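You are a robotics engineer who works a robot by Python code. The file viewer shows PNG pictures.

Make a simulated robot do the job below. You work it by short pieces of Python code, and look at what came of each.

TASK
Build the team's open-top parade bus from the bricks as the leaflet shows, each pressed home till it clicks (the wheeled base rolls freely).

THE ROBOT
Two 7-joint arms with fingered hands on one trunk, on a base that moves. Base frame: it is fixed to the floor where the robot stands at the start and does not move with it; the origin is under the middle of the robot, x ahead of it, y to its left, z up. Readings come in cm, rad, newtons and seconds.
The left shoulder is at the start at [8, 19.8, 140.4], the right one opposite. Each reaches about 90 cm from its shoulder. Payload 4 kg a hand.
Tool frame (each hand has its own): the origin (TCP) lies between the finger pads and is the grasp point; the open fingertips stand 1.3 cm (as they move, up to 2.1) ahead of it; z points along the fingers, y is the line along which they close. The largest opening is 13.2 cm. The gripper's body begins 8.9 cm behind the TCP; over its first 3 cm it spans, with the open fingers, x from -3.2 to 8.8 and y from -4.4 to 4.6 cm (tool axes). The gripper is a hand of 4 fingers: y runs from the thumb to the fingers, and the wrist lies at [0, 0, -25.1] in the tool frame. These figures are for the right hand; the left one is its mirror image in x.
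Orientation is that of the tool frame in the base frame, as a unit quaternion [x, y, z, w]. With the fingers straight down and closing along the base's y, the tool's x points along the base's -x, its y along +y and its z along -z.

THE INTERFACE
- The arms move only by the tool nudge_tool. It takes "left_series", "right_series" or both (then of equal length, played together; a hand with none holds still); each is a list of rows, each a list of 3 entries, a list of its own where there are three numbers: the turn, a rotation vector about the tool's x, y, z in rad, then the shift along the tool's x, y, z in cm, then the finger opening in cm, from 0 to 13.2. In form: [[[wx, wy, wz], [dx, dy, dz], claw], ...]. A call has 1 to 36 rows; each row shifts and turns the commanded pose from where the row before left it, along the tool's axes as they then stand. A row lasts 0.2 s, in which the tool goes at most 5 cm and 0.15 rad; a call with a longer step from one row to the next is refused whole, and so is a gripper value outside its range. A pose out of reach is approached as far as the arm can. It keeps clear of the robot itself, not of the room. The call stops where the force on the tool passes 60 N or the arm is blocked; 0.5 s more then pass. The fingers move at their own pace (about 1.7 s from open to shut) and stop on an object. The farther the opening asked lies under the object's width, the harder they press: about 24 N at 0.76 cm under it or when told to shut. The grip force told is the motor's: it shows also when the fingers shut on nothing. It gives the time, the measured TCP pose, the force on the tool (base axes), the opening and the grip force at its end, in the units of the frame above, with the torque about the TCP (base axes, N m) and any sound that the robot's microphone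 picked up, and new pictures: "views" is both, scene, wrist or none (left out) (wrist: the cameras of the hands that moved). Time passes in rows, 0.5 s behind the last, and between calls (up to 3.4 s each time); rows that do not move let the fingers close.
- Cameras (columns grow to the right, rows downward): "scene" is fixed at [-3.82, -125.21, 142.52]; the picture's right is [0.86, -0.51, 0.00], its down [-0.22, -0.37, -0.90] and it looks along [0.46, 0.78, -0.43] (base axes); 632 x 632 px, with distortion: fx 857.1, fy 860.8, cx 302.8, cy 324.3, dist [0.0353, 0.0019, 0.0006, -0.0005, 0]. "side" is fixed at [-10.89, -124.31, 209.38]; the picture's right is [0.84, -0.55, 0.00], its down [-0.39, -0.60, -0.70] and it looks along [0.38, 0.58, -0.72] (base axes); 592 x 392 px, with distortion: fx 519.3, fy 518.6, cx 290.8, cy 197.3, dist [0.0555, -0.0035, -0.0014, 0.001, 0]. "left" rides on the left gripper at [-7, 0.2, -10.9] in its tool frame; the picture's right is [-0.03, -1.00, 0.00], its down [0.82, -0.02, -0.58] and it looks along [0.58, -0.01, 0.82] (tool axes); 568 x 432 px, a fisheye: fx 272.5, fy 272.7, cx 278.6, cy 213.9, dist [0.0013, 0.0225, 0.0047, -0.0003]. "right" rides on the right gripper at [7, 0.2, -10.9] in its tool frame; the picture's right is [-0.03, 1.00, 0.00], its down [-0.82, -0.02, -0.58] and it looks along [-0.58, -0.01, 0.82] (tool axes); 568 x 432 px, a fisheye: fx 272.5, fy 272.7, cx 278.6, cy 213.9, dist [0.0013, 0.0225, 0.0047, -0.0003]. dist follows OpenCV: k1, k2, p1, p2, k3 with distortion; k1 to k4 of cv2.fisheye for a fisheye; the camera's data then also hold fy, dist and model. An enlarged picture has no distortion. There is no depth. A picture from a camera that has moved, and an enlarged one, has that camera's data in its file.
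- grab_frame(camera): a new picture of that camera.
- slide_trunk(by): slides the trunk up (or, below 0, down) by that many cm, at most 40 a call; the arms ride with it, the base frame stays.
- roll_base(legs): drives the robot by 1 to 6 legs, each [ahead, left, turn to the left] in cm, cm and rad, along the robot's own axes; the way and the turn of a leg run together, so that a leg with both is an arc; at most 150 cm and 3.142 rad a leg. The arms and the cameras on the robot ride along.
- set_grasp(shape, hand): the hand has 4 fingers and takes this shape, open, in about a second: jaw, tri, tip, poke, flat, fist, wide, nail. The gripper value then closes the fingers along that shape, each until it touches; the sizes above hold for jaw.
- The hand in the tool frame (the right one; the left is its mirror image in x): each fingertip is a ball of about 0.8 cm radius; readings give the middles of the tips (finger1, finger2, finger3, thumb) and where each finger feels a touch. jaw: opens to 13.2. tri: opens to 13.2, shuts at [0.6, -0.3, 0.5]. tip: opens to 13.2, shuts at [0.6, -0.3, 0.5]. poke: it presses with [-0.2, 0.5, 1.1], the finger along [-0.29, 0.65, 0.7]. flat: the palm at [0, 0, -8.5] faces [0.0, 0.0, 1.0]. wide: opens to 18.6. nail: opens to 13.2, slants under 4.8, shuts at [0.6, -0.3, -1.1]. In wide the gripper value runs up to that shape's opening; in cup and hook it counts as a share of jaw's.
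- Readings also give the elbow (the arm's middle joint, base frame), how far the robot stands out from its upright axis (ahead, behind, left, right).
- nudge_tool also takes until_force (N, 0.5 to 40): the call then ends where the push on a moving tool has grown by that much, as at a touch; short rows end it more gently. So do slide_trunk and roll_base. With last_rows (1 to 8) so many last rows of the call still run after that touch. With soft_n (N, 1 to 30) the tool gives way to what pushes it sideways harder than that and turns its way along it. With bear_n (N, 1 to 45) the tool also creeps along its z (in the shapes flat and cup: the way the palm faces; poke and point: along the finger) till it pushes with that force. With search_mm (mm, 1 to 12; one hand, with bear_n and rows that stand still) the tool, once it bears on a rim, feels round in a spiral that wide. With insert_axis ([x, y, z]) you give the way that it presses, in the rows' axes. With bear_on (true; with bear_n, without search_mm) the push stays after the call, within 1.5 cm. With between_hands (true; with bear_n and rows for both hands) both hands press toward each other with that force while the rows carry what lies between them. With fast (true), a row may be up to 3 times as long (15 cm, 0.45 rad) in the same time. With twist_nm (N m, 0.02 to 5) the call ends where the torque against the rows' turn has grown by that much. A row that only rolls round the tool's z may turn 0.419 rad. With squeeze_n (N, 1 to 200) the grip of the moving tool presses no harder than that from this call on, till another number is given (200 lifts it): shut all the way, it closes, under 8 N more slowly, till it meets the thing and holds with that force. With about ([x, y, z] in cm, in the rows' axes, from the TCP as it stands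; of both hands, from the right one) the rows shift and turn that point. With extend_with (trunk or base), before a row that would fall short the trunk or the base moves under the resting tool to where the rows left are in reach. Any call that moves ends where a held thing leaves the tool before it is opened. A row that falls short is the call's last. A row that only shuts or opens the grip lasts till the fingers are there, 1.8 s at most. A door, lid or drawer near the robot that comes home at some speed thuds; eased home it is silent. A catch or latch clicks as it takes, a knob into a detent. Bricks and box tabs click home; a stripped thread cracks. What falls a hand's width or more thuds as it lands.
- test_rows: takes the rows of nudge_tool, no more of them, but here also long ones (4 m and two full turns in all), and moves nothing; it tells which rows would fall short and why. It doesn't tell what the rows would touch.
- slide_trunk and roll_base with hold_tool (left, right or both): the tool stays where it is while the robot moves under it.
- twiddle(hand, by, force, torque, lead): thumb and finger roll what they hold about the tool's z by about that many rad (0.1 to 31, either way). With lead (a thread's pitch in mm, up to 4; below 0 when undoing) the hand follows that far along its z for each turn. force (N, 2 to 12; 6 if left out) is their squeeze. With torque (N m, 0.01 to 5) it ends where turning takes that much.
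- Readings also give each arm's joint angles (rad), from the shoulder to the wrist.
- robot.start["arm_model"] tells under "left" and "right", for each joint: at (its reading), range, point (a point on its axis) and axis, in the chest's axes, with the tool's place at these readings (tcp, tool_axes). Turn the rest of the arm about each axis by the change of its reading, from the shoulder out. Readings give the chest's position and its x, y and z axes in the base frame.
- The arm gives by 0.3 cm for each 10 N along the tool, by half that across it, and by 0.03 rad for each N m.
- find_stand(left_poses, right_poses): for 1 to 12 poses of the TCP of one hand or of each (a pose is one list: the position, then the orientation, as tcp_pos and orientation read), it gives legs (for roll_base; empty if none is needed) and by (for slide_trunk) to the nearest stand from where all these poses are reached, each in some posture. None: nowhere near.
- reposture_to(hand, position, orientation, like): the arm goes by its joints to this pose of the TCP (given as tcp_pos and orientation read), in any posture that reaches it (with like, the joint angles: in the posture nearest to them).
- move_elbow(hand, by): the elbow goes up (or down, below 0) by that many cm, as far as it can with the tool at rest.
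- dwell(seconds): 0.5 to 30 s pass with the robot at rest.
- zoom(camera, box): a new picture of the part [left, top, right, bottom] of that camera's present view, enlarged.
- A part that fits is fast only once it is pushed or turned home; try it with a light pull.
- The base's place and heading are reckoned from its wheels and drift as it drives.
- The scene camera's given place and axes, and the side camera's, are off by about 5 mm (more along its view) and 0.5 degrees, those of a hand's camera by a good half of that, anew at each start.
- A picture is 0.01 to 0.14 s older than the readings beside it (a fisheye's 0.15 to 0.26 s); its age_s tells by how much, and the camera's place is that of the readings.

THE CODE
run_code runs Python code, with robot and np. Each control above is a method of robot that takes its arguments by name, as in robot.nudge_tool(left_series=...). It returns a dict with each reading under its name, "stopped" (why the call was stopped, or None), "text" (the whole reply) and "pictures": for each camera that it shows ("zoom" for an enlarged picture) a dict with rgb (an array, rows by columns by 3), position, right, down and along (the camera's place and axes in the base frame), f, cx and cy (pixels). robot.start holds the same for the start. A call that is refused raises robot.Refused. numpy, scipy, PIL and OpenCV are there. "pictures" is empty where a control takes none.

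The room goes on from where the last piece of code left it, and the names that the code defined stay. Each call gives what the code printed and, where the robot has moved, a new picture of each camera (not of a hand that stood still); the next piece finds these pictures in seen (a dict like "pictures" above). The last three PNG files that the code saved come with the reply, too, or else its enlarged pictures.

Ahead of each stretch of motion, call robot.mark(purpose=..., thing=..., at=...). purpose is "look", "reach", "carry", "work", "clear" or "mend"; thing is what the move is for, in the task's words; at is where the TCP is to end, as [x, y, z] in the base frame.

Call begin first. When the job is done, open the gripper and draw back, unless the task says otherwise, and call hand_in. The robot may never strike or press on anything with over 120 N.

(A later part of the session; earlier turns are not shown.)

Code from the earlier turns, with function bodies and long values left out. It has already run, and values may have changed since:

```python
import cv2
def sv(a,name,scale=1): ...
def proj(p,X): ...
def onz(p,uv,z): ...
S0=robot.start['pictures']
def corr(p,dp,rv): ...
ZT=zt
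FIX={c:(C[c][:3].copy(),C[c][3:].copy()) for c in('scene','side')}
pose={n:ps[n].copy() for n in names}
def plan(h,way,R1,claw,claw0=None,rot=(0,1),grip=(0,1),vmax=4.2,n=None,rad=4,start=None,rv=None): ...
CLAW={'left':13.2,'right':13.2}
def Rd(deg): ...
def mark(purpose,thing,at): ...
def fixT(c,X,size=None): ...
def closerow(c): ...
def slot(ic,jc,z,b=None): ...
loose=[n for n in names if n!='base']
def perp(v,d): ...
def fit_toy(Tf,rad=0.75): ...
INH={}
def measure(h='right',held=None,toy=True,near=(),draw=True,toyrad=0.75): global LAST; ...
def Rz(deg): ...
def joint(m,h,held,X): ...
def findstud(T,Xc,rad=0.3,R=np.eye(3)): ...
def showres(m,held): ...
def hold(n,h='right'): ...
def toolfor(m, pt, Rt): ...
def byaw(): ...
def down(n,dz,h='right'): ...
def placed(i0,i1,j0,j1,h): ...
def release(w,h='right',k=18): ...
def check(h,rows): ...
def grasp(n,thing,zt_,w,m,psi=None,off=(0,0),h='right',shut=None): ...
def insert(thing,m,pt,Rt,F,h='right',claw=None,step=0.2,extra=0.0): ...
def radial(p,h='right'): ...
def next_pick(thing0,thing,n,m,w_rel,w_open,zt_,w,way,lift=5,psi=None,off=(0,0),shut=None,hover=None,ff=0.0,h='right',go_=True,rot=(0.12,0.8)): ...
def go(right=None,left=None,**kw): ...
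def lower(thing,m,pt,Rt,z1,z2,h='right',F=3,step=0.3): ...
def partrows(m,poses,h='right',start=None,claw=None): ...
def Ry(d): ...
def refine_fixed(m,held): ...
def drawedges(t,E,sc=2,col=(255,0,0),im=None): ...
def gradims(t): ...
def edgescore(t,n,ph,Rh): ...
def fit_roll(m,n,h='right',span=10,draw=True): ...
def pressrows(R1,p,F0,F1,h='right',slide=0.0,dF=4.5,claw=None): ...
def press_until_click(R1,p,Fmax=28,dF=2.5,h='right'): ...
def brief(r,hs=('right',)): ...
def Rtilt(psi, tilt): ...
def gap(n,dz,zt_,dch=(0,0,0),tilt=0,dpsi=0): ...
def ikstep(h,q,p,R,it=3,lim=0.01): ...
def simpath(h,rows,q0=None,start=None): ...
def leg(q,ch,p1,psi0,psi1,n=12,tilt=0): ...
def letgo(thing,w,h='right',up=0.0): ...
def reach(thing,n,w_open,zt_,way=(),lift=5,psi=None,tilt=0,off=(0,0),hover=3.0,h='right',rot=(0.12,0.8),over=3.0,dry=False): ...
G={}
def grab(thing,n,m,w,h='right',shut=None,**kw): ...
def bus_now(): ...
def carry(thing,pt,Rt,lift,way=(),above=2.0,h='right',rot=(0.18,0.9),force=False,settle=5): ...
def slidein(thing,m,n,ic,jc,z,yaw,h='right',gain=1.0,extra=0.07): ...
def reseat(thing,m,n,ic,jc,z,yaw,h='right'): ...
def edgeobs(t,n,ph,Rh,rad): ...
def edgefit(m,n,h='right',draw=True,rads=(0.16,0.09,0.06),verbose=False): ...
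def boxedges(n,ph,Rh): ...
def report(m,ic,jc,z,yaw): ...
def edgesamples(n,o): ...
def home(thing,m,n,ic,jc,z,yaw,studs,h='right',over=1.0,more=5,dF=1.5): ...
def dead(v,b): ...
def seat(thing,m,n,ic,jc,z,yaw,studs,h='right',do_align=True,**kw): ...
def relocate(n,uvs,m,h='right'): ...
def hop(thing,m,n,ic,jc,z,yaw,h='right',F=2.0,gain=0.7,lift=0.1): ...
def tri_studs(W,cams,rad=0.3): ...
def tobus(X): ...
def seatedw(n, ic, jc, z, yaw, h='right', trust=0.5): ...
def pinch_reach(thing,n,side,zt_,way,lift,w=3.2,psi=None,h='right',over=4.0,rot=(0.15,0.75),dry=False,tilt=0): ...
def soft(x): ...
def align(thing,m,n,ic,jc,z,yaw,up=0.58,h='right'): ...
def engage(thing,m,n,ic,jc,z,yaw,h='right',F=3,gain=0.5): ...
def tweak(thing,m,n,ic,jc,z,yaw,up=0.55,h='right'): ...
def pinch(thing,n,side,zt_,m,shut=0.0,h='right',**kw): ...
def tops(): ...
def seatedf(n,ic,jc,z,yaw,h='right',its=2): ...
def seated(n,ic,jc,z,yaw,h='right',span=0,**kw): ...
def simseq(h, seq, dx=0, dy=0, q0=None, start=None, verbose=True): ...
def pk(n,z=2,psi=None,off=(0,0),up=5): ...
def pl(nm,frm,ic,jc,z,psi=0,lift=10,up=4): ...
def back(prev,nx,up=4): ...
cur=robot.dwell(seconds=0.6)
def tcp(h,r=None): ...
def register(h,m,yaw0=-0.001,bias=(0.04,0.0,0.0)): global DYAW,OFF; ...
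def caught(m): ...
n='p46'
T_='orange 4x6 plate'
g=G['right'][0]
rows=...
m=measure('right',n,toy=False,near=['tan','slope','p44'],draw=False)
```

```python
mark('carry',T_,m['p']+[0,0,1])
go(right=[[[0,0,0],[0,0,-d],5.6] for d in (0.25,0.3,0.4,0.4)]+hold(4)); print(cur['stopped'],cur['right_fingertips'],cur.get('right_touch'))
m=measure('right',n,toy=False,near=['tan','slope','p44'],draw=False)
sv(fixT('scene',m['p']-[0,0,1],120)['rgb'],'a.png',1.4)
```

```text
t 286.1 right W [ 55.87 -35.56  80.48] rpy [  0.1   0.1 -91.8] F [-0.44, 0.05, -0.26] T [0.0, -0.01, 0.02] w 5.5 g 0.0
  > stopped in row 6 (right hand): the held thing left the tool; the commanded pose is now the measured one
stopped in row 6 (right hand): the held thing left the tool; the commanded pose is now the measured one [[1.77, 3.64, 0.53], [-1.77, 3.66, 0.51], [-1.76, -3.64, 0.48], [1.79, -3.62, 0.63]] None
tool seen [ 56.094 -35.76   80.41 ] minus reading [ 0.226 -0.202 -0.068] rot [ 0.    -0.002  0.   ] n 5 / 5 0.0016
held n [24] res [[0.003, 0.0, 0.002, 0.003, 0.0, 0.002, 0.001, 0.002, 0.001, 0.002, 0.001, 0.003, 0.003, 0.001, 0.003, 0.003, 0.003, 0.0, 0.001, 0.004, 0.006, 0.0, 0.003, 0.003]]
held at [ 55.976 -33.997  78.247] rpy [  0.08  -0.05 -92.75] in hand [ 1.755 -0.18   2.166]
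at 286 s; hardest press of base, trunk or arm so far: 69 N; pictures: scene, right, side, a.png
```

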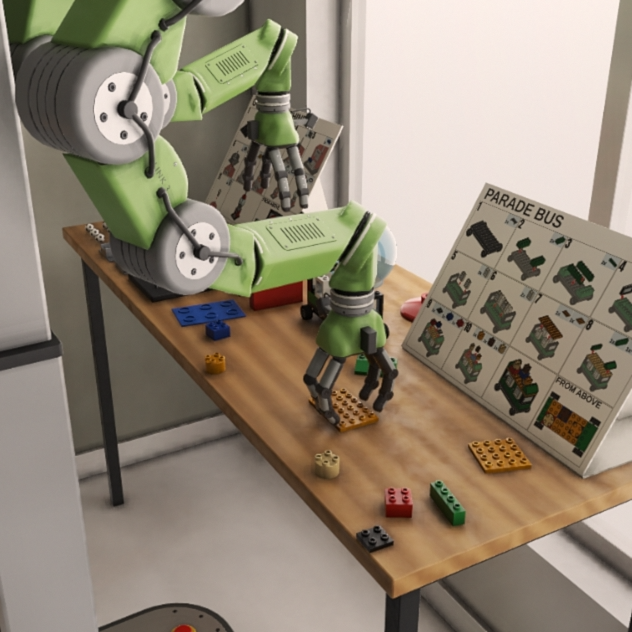

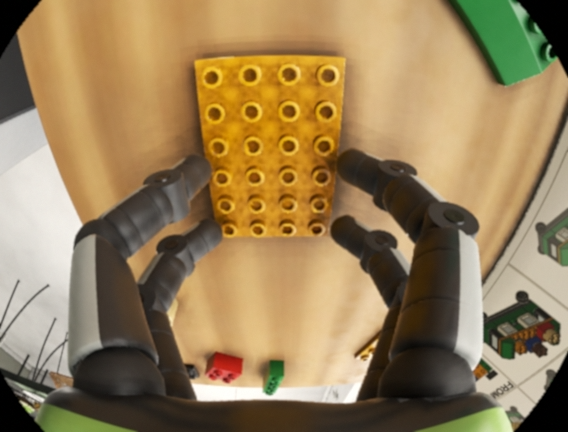

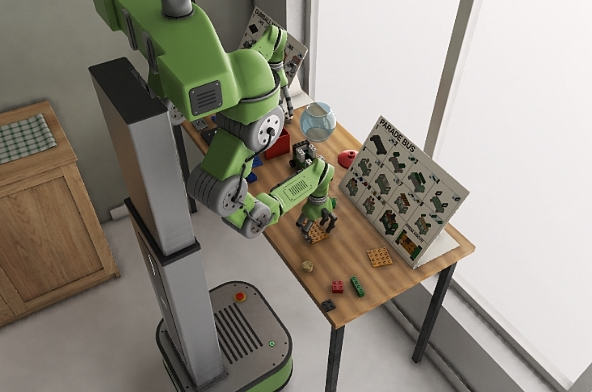

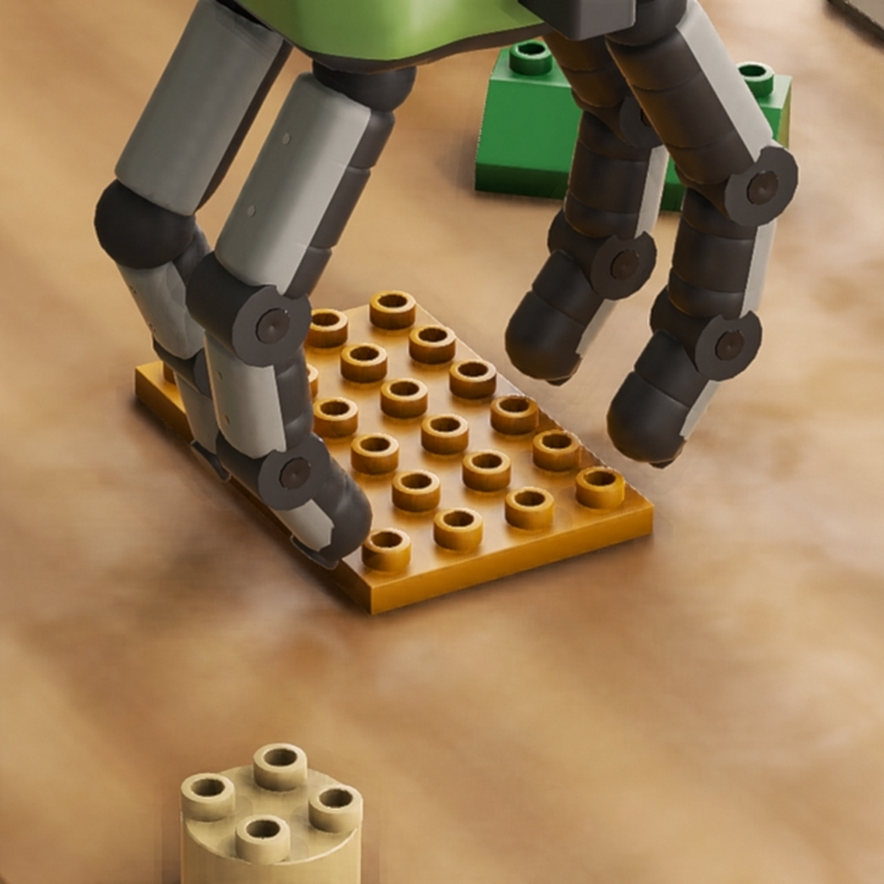

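```python
loose.append(n); INH.pop('right',None); pose[n]=np.r_[m['ph'][:2],np.radians(-92.75)]
mark('mend',T_,m['p']+[0,0,0.6])
go(right=[[[0,0,0],[0,0,-0.5],7.0]])
cur=robot.set_grasp(shape='nail',hand='right'); print(cur['right_fingertips'],cur['right_gripper_width']); CLAW['right']=13.2
go(right=closerow(7.0)*2); print(cur['right_fingertips'])
p,R=tcp('right'); sv(fixT('scene',p-[0,0,0.5],120)['rgb'],'a.png',1.4)
```

```text
t 286.8 right W [ 55.96 -35.62  80.89] rpy [  0.1   0.1 -91.8] F [0.0, -0.2, 0.8] T [0.01, 0.05, -0.01] w 6.93 g 0.1
[[1.81, 7.43, 0.45], [-1.76, 7.3, 0.59], [-1.77, -7.39, 0.6], [1.77, -7.42, 0.54]] 12.88
t 290.0 right W [ 55.97 -35.62  80.88] rpy [  0.1   0.1 -91.8] F [-0.08, -0.06, -0.02] T [0.02, 0.02, -0.02] w 7.01 g 0.1
[[1.85, 4.19, 0.34], [-1.86, 4.22, 0.47], [-1.82, -4.19, 0.36], [1.75, -4.32, 0.42]]
at 290 s; hardest press of base, trunk or arm so far: 69 N; pictures: scene, right, side, a.png
```

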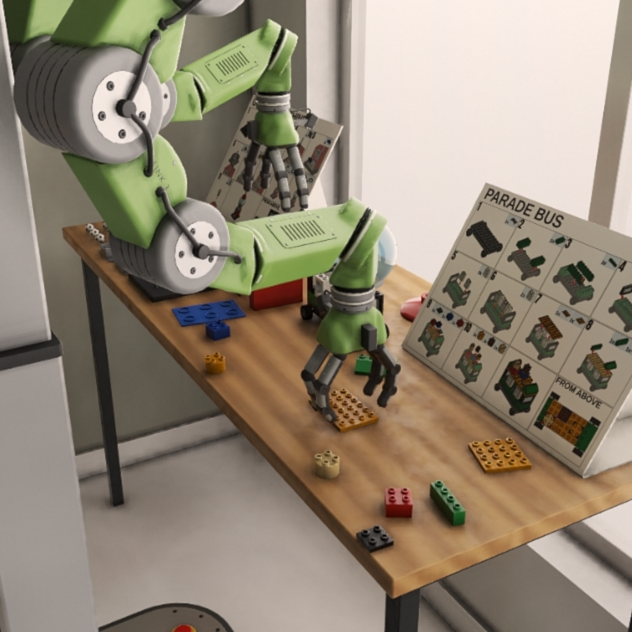

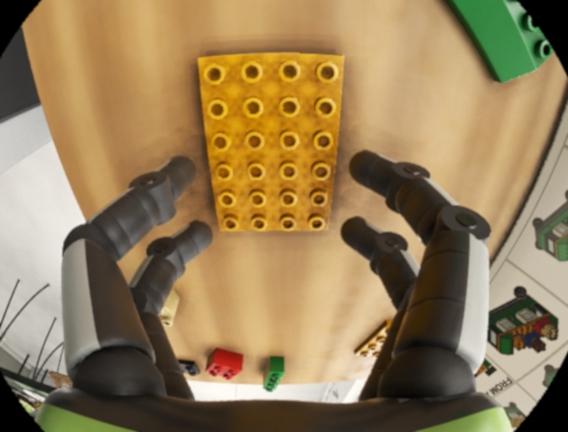

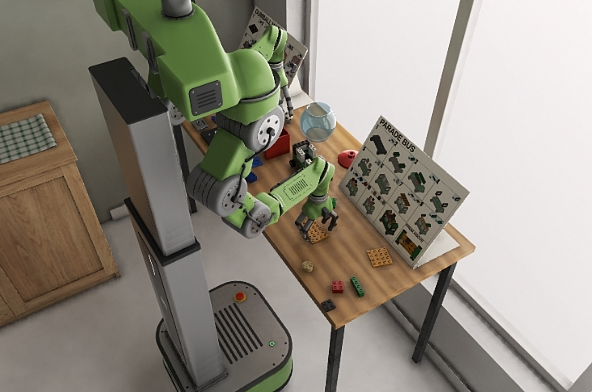

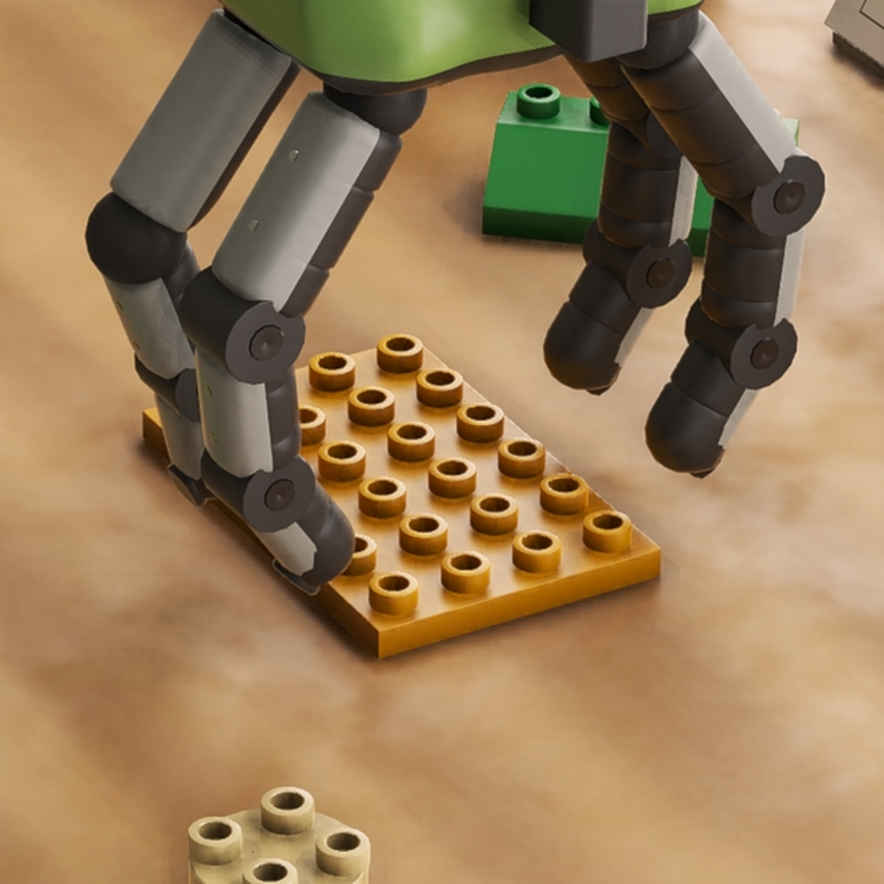

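```python
ims=[]
for w in (6.0,5.2):
    go(right=closerow(w)*2); print(w,cur['right_fingertips'])
    p,R=tcp('right'); ims.append(fixT('scene',p+R@np.array([-1.8,0,0]),90)['rgb'])
sv(np.hstack(ims),'a.png',1.2)
sc=corr(S0['scene'],*FIX['scene']); print(onz(sc,np.array([[393,592],[632,467],[63,229],[250,432]],float),ZT))
sd=corr(S0['side'],*FIX['side']); print(onz(sd,np.array([[333,327],[476,250]],float),ZT))
```

```text
t 291.5 right W [ 55.97 -35.62  80.88] rpy [  0.1   0.1 -91.8] F [-0.12, 0.19, -0.1] T [0.0, -0.02, 0.01] w 6.01 g 0.1
6.0 [[1.76, 3.83, -0.3], [-1.77, 3.76, -0.28], [-1.81, -3.67, -0.33], [1.75, -3.82, -0.27]]
t 292.7 right W [ 55.97 -35.62  80.88] rpy [  0.1   0.1 -91.8] F [-0.03, 0.21, -0.09] T [-0.01, -0.02, 0.01] w 5.25 g 0.0
5.2 [[1.86, 3.31, -0.84], [-1.79, 3.31, -0.88], [-1.8, -3.18, -0.84], [1.74, -3.41, -0.76]]
[[ 40.317 -68.     78.26 ]
 [ 80.667 -65.125  78.26 ]
 [ 45.102  69.894  78.26 ]
 [ 41.809 -31.916  78.26 ]]
[[ 40.49  -66.492  78.26 ]
 [ 95.11  -68.865  78.26 ]]
at 293 s; hardest press of base, trunk or arm so far: 69 N; pictures: scene, right, side, a.png
```

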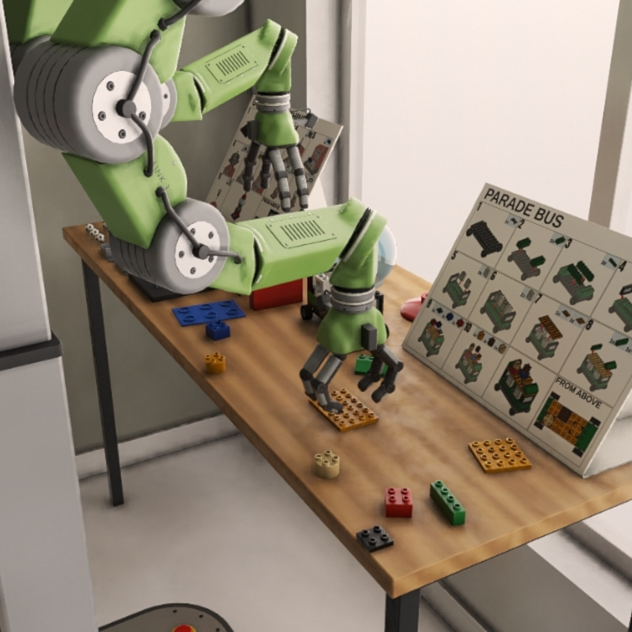

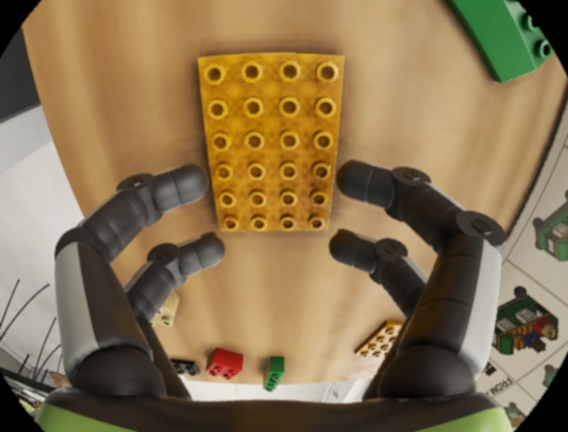

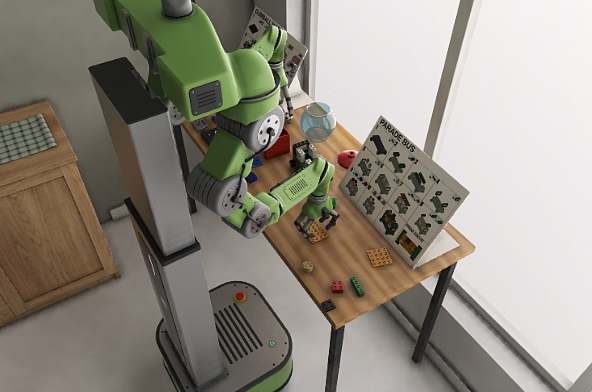

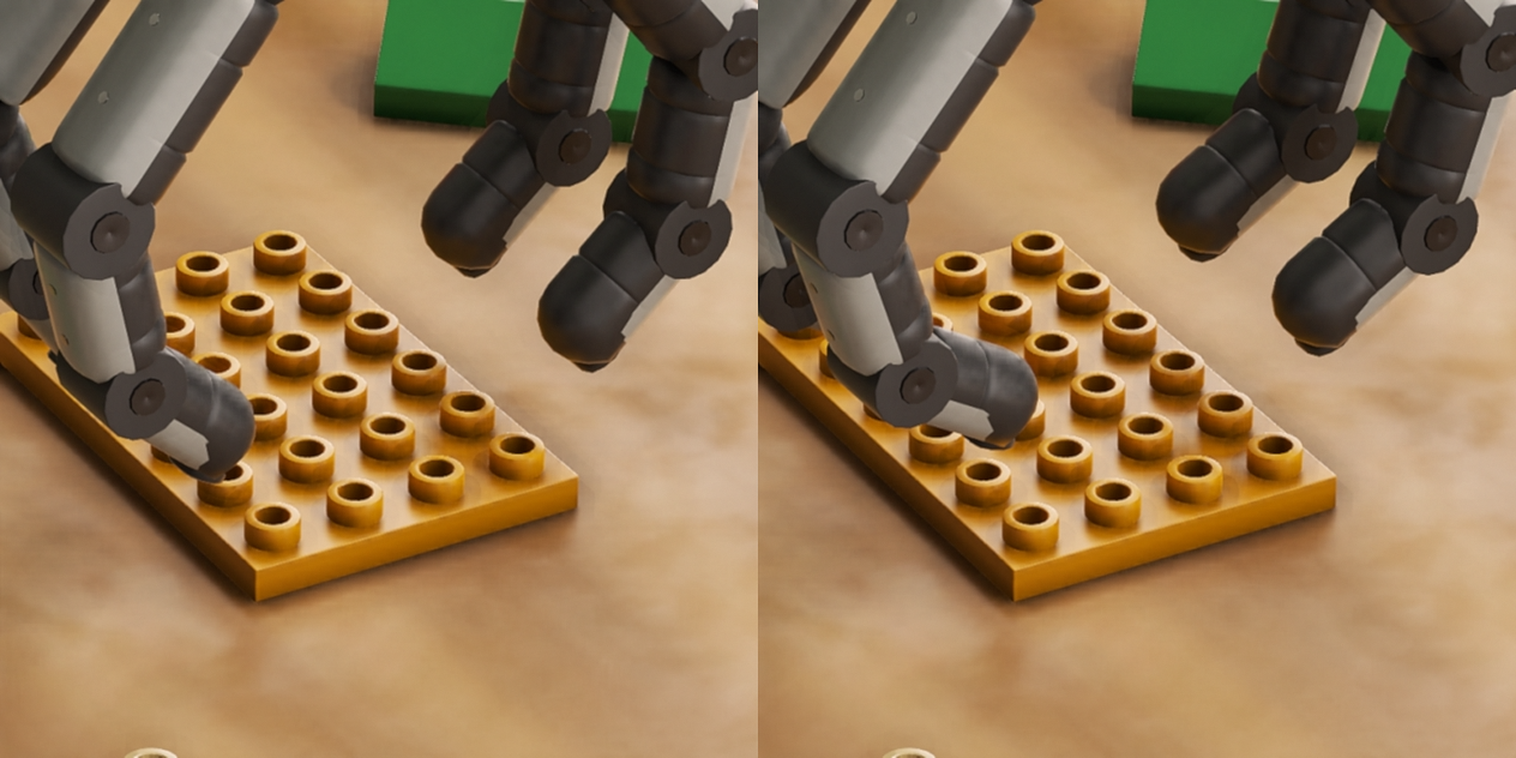

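```python
def ortho(T,x0,x1,y0,y1,z,ppc=20):
    xs=np.arange(x0,x1,1/ppc); ys=np.arange(y1,y0,-1/ppc); X,Y=np.meshgrid(xs,ys); uv=proj(T,np.c_[X.ravel(),Y.ravel(),np.full(X.size,z)])
    im=cv2.remap(np.ascontiguousarray(T['rgb']),uv[:,0].reshape(X.shape).astype(np.float32),uv[:,1].reshape(X.shape).astype(np.float32),cv2.INTER_CUBIC)
    for x in range(int(np.ceil(x0/2)*2),int(x1),2): u=int((x-x0)*ppc); cv2.line(im,(u,0),(u,8),(255,0,0),1); cv2.putText(im,str(x),(u-8,22),0,0.4,(255,0,0),1)
    for y in range(int(np.ceil(y0/2)*2),int(y1),2): v=int((y1-y)*ppc); cv2.line(im,(0,v),(8,v),(255,0,0),1); cv2.putText(im,str(y),(10,v+4),0,0.4,(255,0,0),1)
    return im
c0=np.array([58,-63,ZT]); Ts=fixT('scene',c0,300); Td=fixT('side',c0,170)
sv(np.vstack([ortho(Ts,37,80,-72,-50,ZT),ortho(Td,37,80,-72,-50,ZT)]),'a.png',1.3); sv(Ts['rgb'],'b.png',1.3)
```

```text
at 293 s; hardest press of base, trunk or arm so far: 69 N; pictures: a.png, b.png
```

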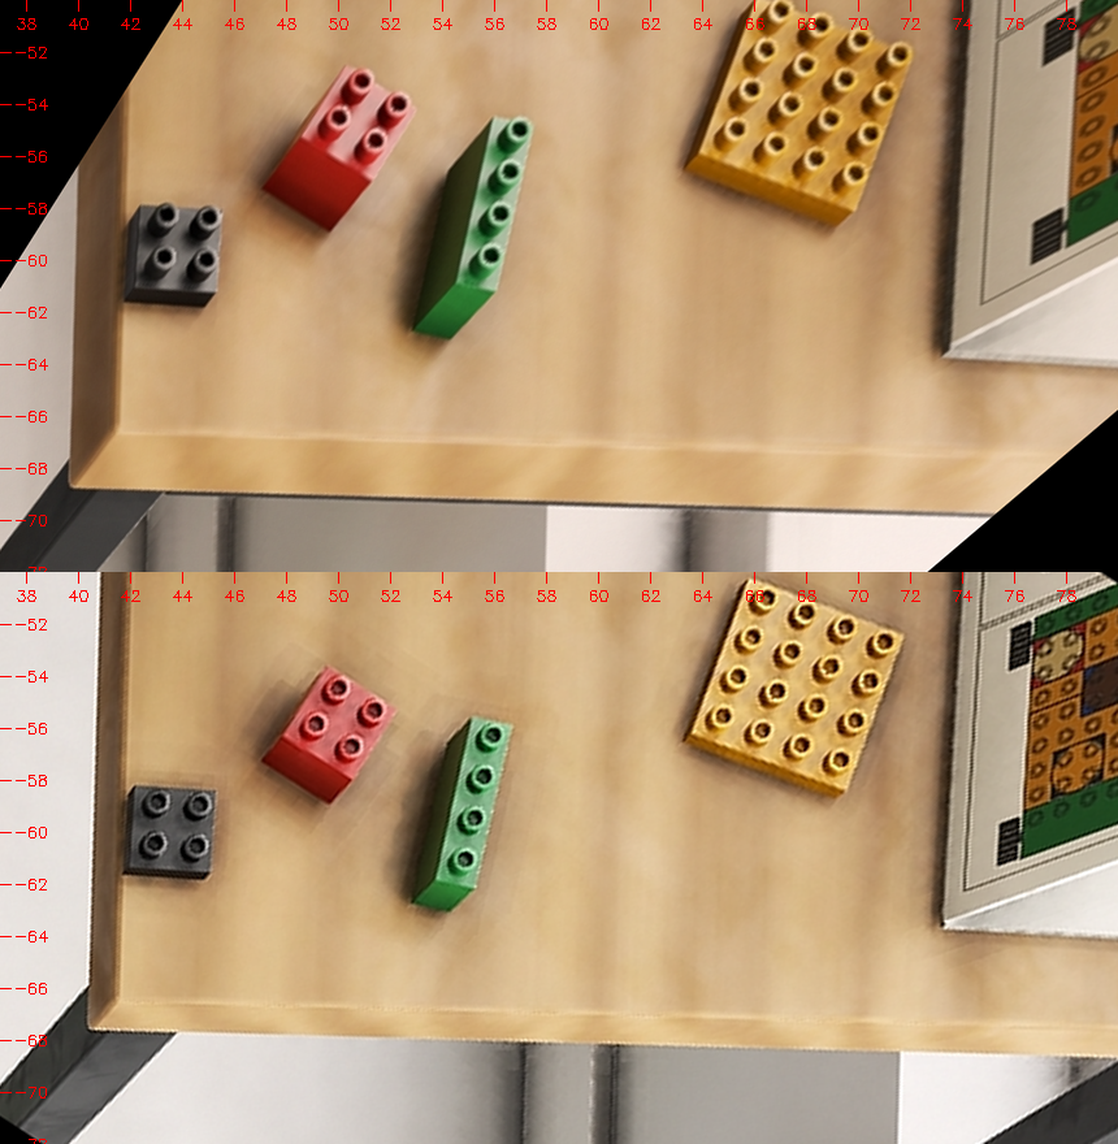

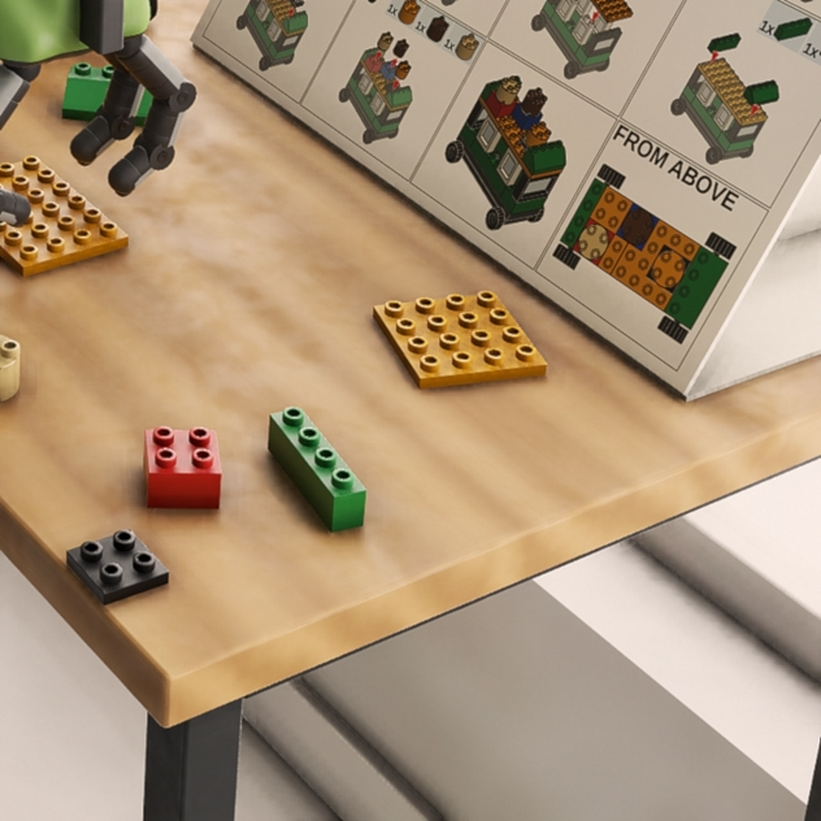

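```python
def edge_y(x): return -66.6-0.0247*(x-41.55)
n='p44'; T_='orange 4x4 plate'
p,R=tcp('right'); mark('reach',T_,np.r_[pose[n][:2],ZT+3])
cur=robot.set_grasp(shape='jaw',hand='right'); CLAW['right']=13.2
g=np.r_[pose[n][:2],ZT+2.05]; Rg=Rd(np.degrees(pose[n][2])); G['right']=(g,Rg)
rows=plan('right',[p+[0.5,-1.5,3.0],g+[-0.7,1.5,4.0],g+[0,0,1.1]],Rg,1.6,rot=(0.1,0.8),grip=(0,0.5),rad=3,vmax=3.6)+[[[0,0,0],[0,0,0],1.6]]*4
if check('right',rows):
    go(right=rows,squeeze_n=15); print(cur['right_fingertips'])
    m=measure('right',None,toy=False,near=['p44','g14','red'],draw=False); print(m['R'].T@(g-m['p']))
    sv(fixT('scene',m['p']-[0,0,1],130)['rgb'],'a.png',1.3)
```

```text
14 rows; column gap 1.3 joint margin 0.36 2 every row is in reach
at 294 s; hardest press of base, trunk or arm so far: 69 N; pictures: scene, right, side
```

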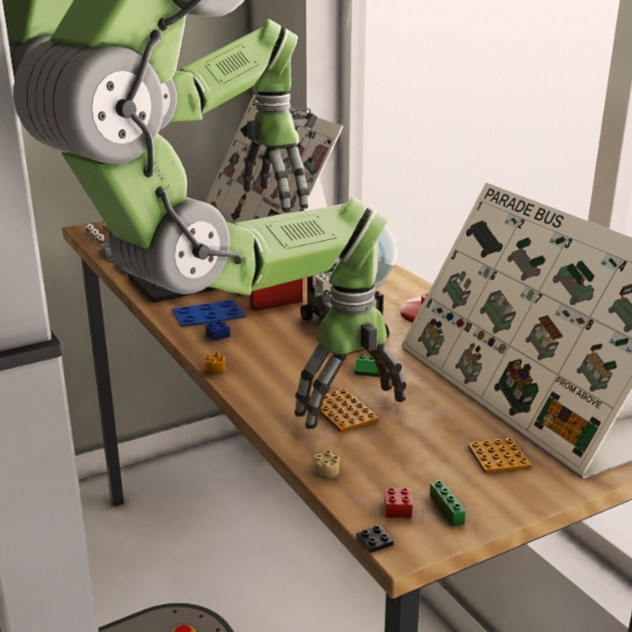

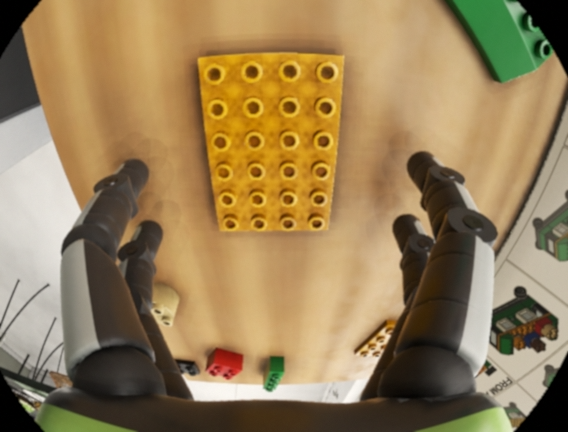

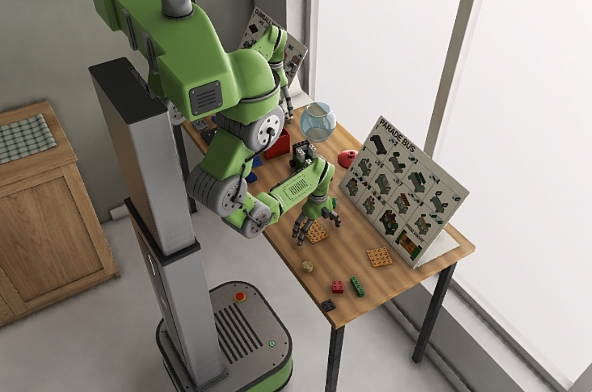

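```python
s=simpath('right',rows); print(s[::2].round(2)); print(cur['right_joint angles'])
ye=edge_y(64); Re=Rd(-91.4)
seq=[('nest',[p+[0.5,-1.5,3.0],g+[-0.7,1.5,4.0],g],Rg),('slide',[np.array([64,ye+0.75,ZT+2])],Re),('pinch',[np.array([64,ye-2.7,ZT+3]),np.array([64,ye-2.7,ZT+0.6])],Re),('carry',[np.array([64,ye-2.7,ZT+6]),np.array([66,-30,ZT+14]),slot(3.7,1.5,13),slot(3.7,1.5,9.6)],Rd(byaw()))]
for dx,dy in ((0,0),(-3,0),(0,-5),(0,5),(3,-5)):
    q,_=simseq('right',seq[:3],dx,dy); print(q.round(2)); simseq('right',seq,dx,dy)
```

```text
[[-0.27 -0.77  1.03  1.22  0.56 -1.78  0.85  5.94]
 [-0.13 -0.77  1.09  1.23  0.6  -1.87  0.83  4.14]
 [ 0.07 -0.63  1.07  1.13  0.61 -1.9   0.76  1.26]
 [ 0.23 -0.44  1.02  0.99  0.62 -1.91  0.7   4.02]
 [ 0.3  -0.28  0.91  0.88  0.57 -1.82  0.62  6.76]
 [ 0.31 -0.26  0.89  0.87  0.56 -1.8   0.6   7.11]
 [ 0.31 -0.26  0.89  0.87  0.56 -1.8   0.6   7.11]]
[-0.283, -0.757, 1.018, 1.204, 0.548, -1.763, 0.852]
(0, 0) nest:1.7[j4 0.85] slide:7.5[j4 0.83] pinch:10.3[j4 0.74]
[ 0.67  0.01  0.65  0.74  0.51 -1.69 -0.15]
(0, 0) nest:1.7[j4 0.85] slide:7.5[j4 0.83] pinch:10.3[j4 0.74] carry:2.2[j4 0.40]
(-3, 0) nest:2.5[j4 0.76] slide:9.7[j4 0.75] pinch:12.5[j4 0.66]
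[ 0.63  0.14  0.58  0.66  0.5  -1.65 -0.12]
(-3, 0) nest:2.5[j4 0.76] slide:9.7[j4 0.75] pinch:12.5[j4 0.66] carry:3.7[j4 0.33]
(0, -5) nest:2.6[j4 0.88] slide:6.1[j4 0.90] pinch:8.3[j4 0.83]
[ 0.58 -0.13  0.73  0.83  0.53 -1.72 -0.04]
(0, -5) nest:2.6[j4 0.88] slide:6.1[j4 0.90] pinch:8.3[j4 0.83] carry:2.2[j4 0.30]
(0, 5) nest:0.9[j4 0.80] slide:9.1[j4 0.73] pinch:12.7[j4 0.63]
[ 0.76  0.19  0.54  0.63  0.49 -1.63 -0.25]
(0, 5) nest:0.9[j4 0.80] slide:9.1[j4 0.73] pinch:12.7[j4 0.63] carry:1.9[j4 0.48]
(3, -5) nest:1.3[j4 0.97] slide:4.2[j4 0.98] pinch:6.5[j4 0.91]
[ 0.62 -0.24  0.78  0.91  0.53 -1.74 -0.07]
(3, -5) nest:1.3[j4 0.97] slide:4.2[j4 0.98] pinch:6.5[j4 0.91] carry:0.5[j4 0.36]
at 294 s; hardest press of base, trunk or arm so far: 69 N; pictures: none, as the robot has not moved
```

```python
rows=plan('right',[p+[1.0,-0.3,2.5],np.array([65.5,-41,84.5]),g+[0,1.2,3.8],g+[0,0,1.1]],Rg,1.6,rot=(0.2,0.85),grip=(0,0.45),rad=4,vmax=3.8)+[[[0,0,0],[0,0,0],1.6]]*4
if check('right',rows):
    go(right=rows,squeeze_n=15); print(cur['right_fingertips'])
    m=measure('right',None,toy=False,near=['p44','g14','red'],draw=False); print(m['R'].T@(g-m['p']))
    sv(fixT('scene',m['p']-[0,0,1],130)['rgb'],'a.png',1.3)
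```

```text
14 rows; column gap 3.2 joint margin 0.39 2 every row is in reach
t 297.3 right W [ 67.23 -54.63  81.47] rpy [  -0.1    0.1 -110.3] F [-0.19, -0.1, -0.15] T [0.0, 0.01, -0.01] w 1.54 g 0.1
[[1.76, 1.67, 0.5], [-1.81, 1.6, 0.55], [-1.71, -1.53, 0.5], [1.83, -1.59, 0.53]]
tool seen [ 67.352 -54.946  81.461] minus reading [ 0.121 -0.312 -0.006] rot [-0.    -0.004 -0.001] n 14 / 14 0.0031
[ 0.218 -0.156  1.151]
at 297 s; hardest press of base, trunk or arm so far: 69 N; pictures: scene, right, side, a.png
```

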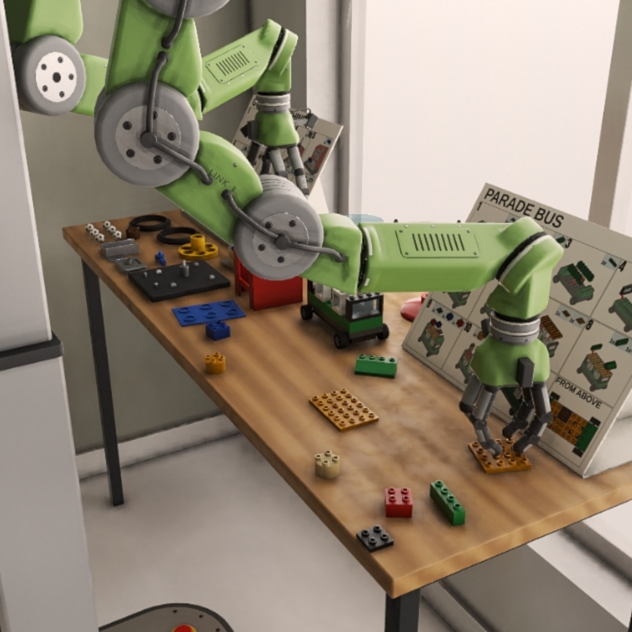

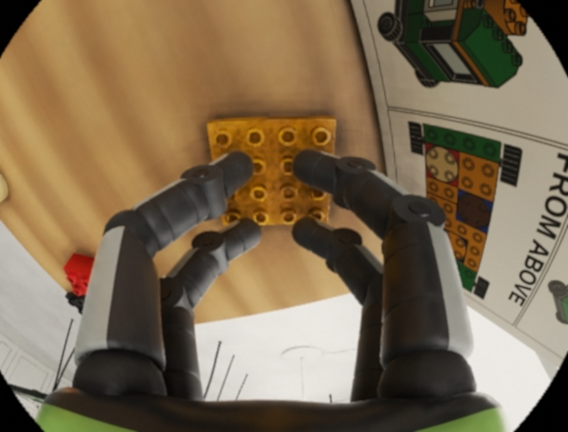

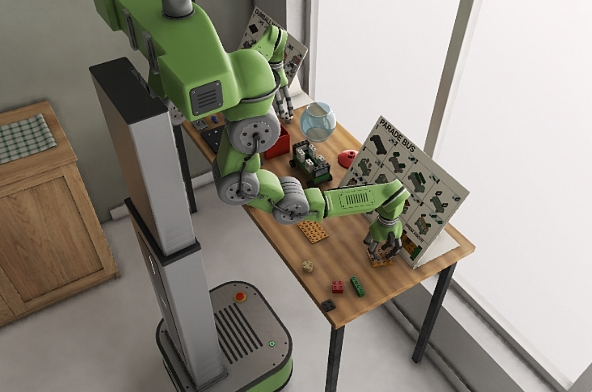

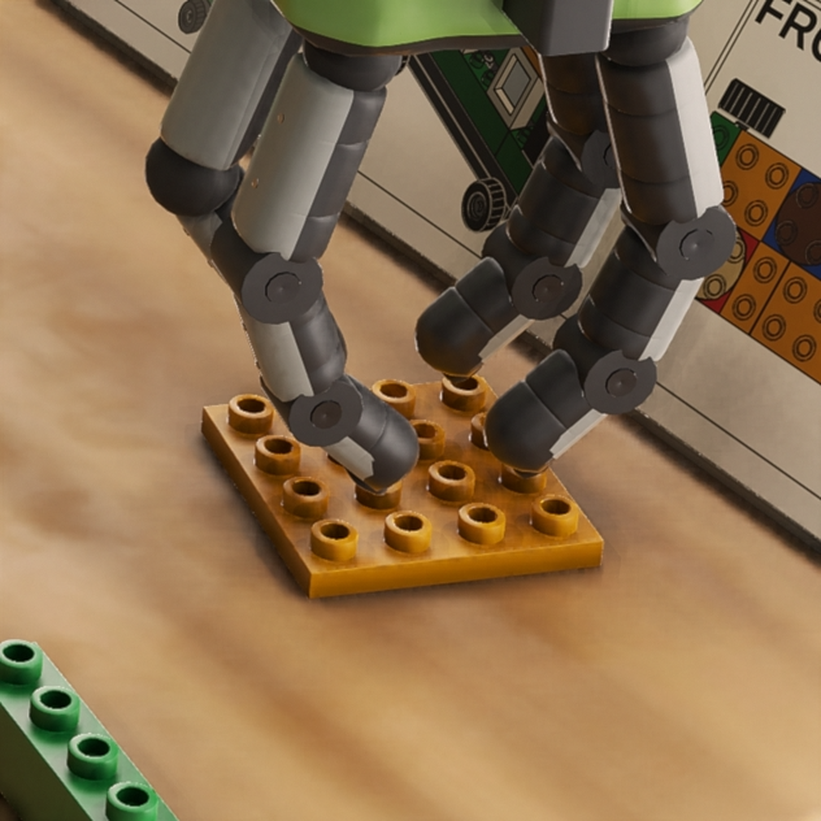

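```python
mark('reach',T_,g)
go(right=[[[0,0,0],[0.14,-0.12,0.35],1.6],[[0,0,0],[0,0,0.35],1.6],[[0,0,0],[0,0,0.25],1.6],[[0,0,0],[0,0,0.2],1.6]]+hold(3),until_force=4); print(cur['right_fingertips'],cur.get('right_touch'))
INH['right']=(np.array([0,0,2.05]),m['R'].T@Rz(np.degrees(pose[n][2])))
m=measure('right',n,toy=False,near=['g14','red','p44'],draw=False)
sv(fixT('scene',m['p']-[0,0,1],130)['rgb'],'a.png',1.3)
```

```text
t 298.9 right W [ 67.36 -54.32  80.33] rpy [  -0.     0.2 -110.3] F [-0.59, -0.13, 2.68] T [0.02, -0.04, 0.01] w 1.58 g 0.2
[[1.81, 1.55, 0.55], [-1.78, 1.48, 0.56], [-1.71, -1.53, 0.5], [1.83, -1.59, 0.53]] [[2.16, 1.87, 1.15], [-2.33, 2.0, 1.14], None, [2.08, -1.69, 1.06]]
tool seen [ 67.424 -54.595  80.312] minus reading [ 0.063 -0.271 -0.016] rot [ 0.    -0.004 -0.003] n 11 / 11 0.0076
held n [8] res [[0.024, 0.004, 0.007, 0.006, 0.002, 0.002, 0.008, 0.006]]
held at [ 67.284 -54.699  78.255] rpy [   0.13   -0.34 -110.18] in hand [-0.156 -0.102  2.056]
at 299 s; hardest press of base, trunk or arm so far: 69 N; pictures: scene, right, side, a.png
```

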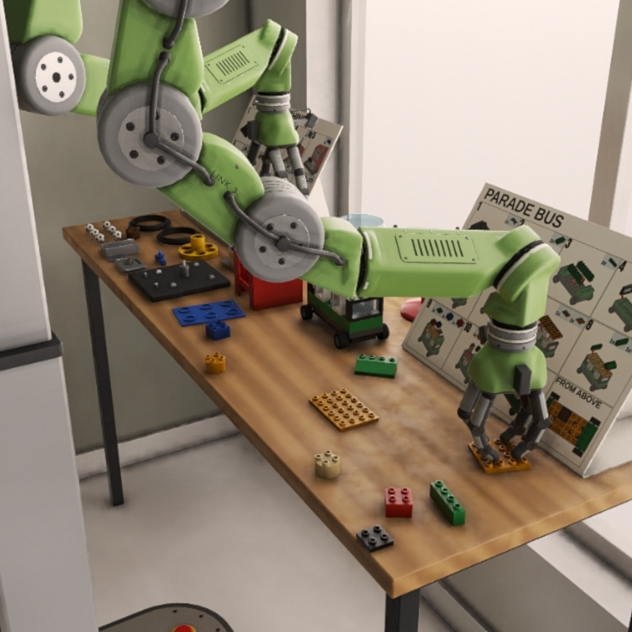

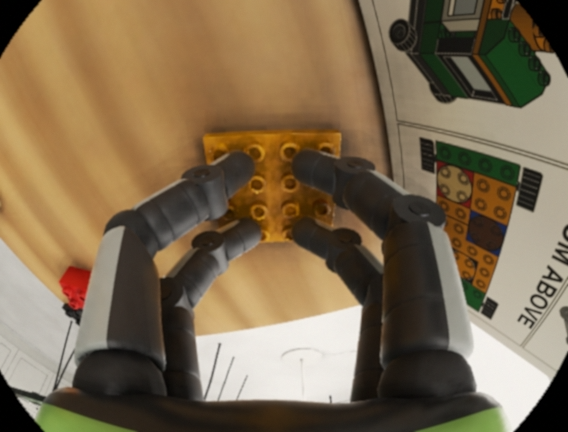

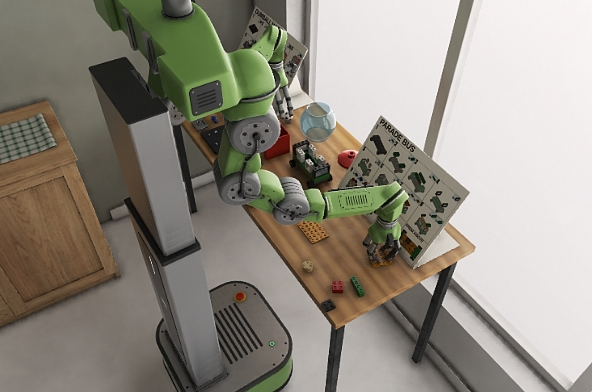

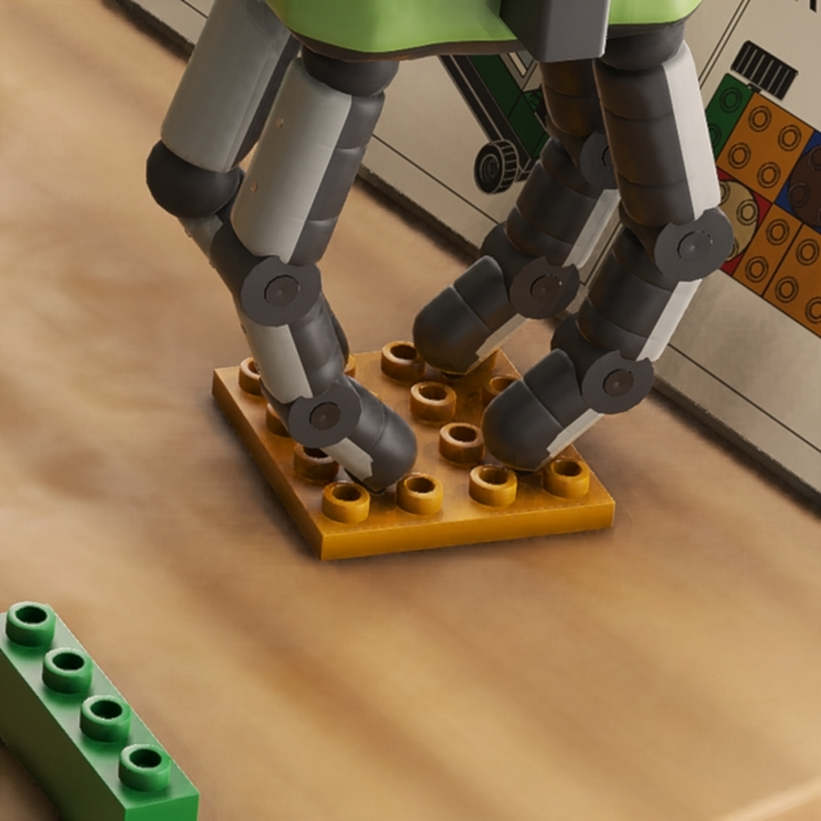

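```python
pt=np.array([64.2,edge_y(64.2)+1.0,m['ph'][2]]); Rh0=Rz(-110.2); m['Rh']=Rh0
p1,R1=toolfor(m,pt,Rz(-91.4)); p1[2]=m['p'][2]
rows=plan('right',[p1],R1,1.6,start=(m['p'],m['R']),rot=(0,0.7),vmax=1.4,rad=1)+hold(3)
if check('right',rows):
    mark('carry',T_,p1); go(right=rows,bear_n=4); print(cur['text'][:300] if cur['stopped'] else '')
    m=measure('right',n,toy=False,near=['g14','red','blk'],draw=False)
    c0=m['ph']; Ts=fixT('scene',c0,130); sv(Ts['rgb'],'a.png',1.3)
    sv(ortho(Ts,57,72,-72,-61,ZT,50),'b.png'); print('margin',m['ph'][1]-edge_y(m['ph'][0]))
```

```text
15 rows; column gap 7.2 joint margin 0.78 3 every row is in reach
t 302.4 right W [ 64.14 -65.71  80.3 ] rpy [  0.1   0.2 -91.6] F [0.14, 1.02, 3.92] T [0.02, -0.06, 0.0] w 1.42 g 0.1

tool seen [ 64.358 -65.98   80.354] minus reading [ 0.213 -0.272  0.056] rot [ 0.001 -0.005 -0.003] n 7 / 7 0.0013
held n [10] res [[0.007, 0.007, 0.004, 0.004, 0.008, 0.008, 0.002, 0.001, 0.006, 0.001]]
held at [ 64.315 -65.881  78.301] rpy [  0.23   0.14 -91.33] in hand [ 0.087 -0.058  2.053]
margin 1.281239133118632
at 302 s; hardest press of base, trunk or arm so far: 69 N; pictures: scene, right, side, a.png, b.png
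```

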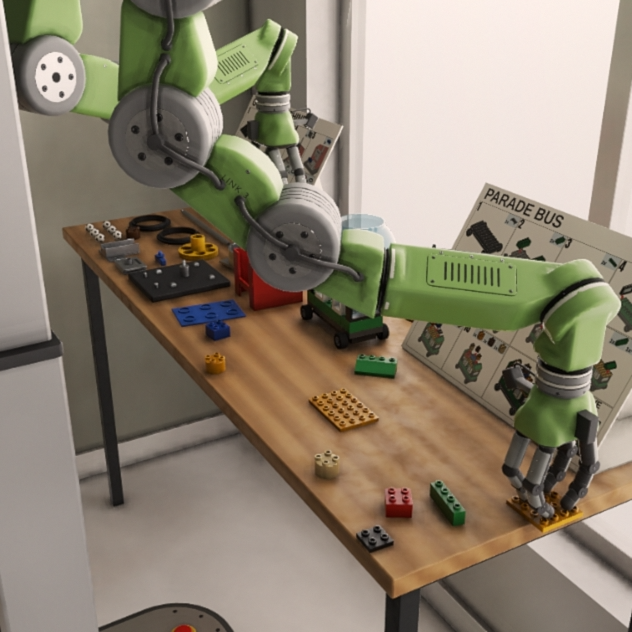

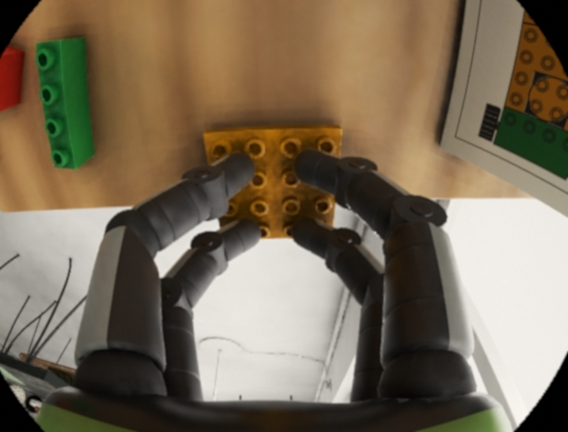

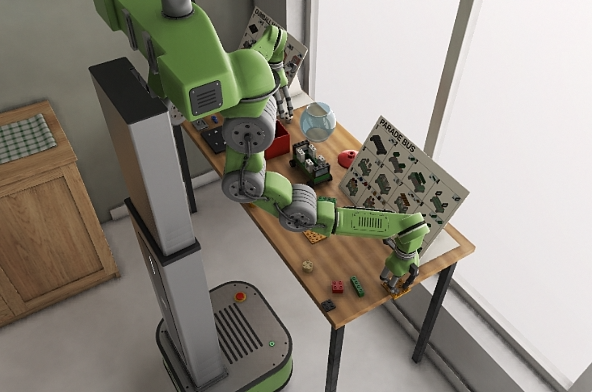

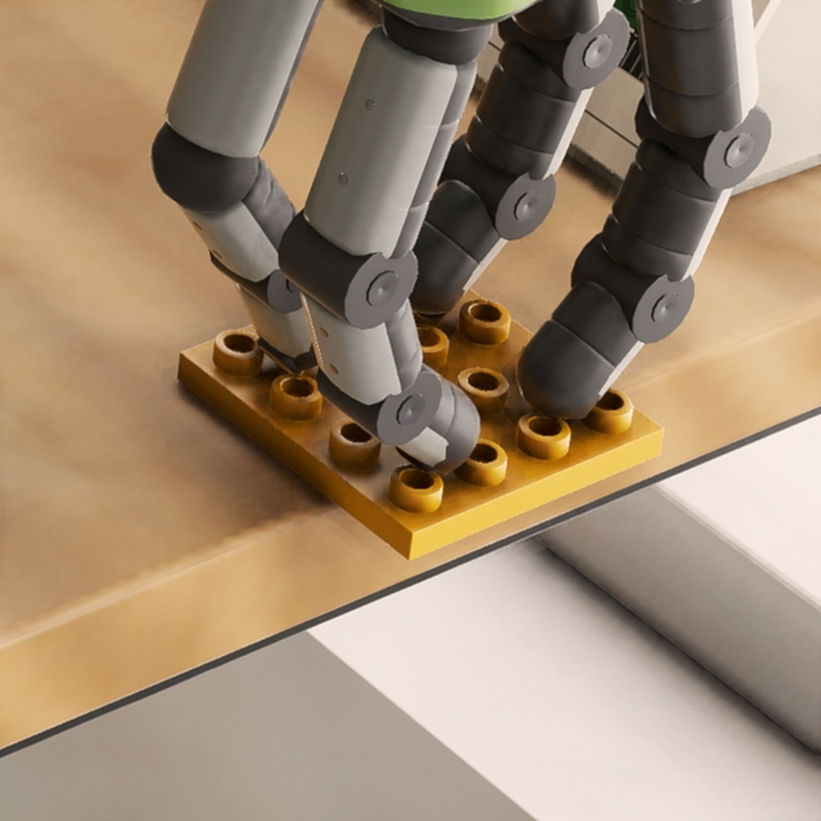

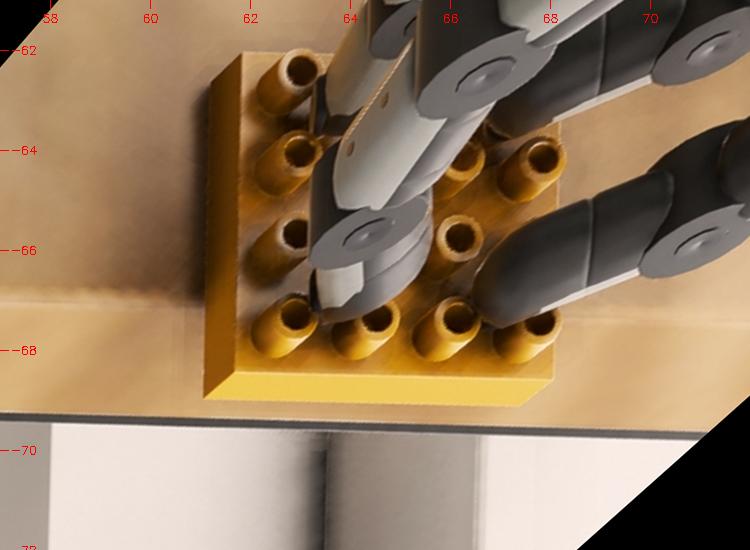

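```python
f=robot.grab_frame(camera='right')['pictures']['right']; im=f['rgb'].astype(float); pts=[]
for u in (10,30,50,70,90,455,470,485,500):
    col=im[185:230,u-2:u+3,2].mean(1); d=np.gradient(col); k=d.argmax(); k=k+(d[k+1]-d[k-1])/(2*(2*d[k]-d[k+1]-d[k-1])); pts.append((u,185+k))
E=onz(m['cam'],np.array(pts),ZT); print(np.c_[E[:,:2],E[:,1]-edge_y(E[:,0])].round(2))
```

```text
[[ 43.01 -66.3    0.33]
 [ 45.82 -66.38   0.33]
 [ 48.24 -66.45   0.31]
 [ 50.36 -66.53   0.29]
 [ 52.24 -66.59   0.27]
 [ 75.46 -67.23   0.21]
 [ 76.73 -67.28   0.19]
 [ 78.1  -67.31   0.19]
 [ 79.6  -67.35   0.19]]
at 302 s; hardest press of base, trunk or arm so far: 69 N; pictures: none, as the robot has not moved
```

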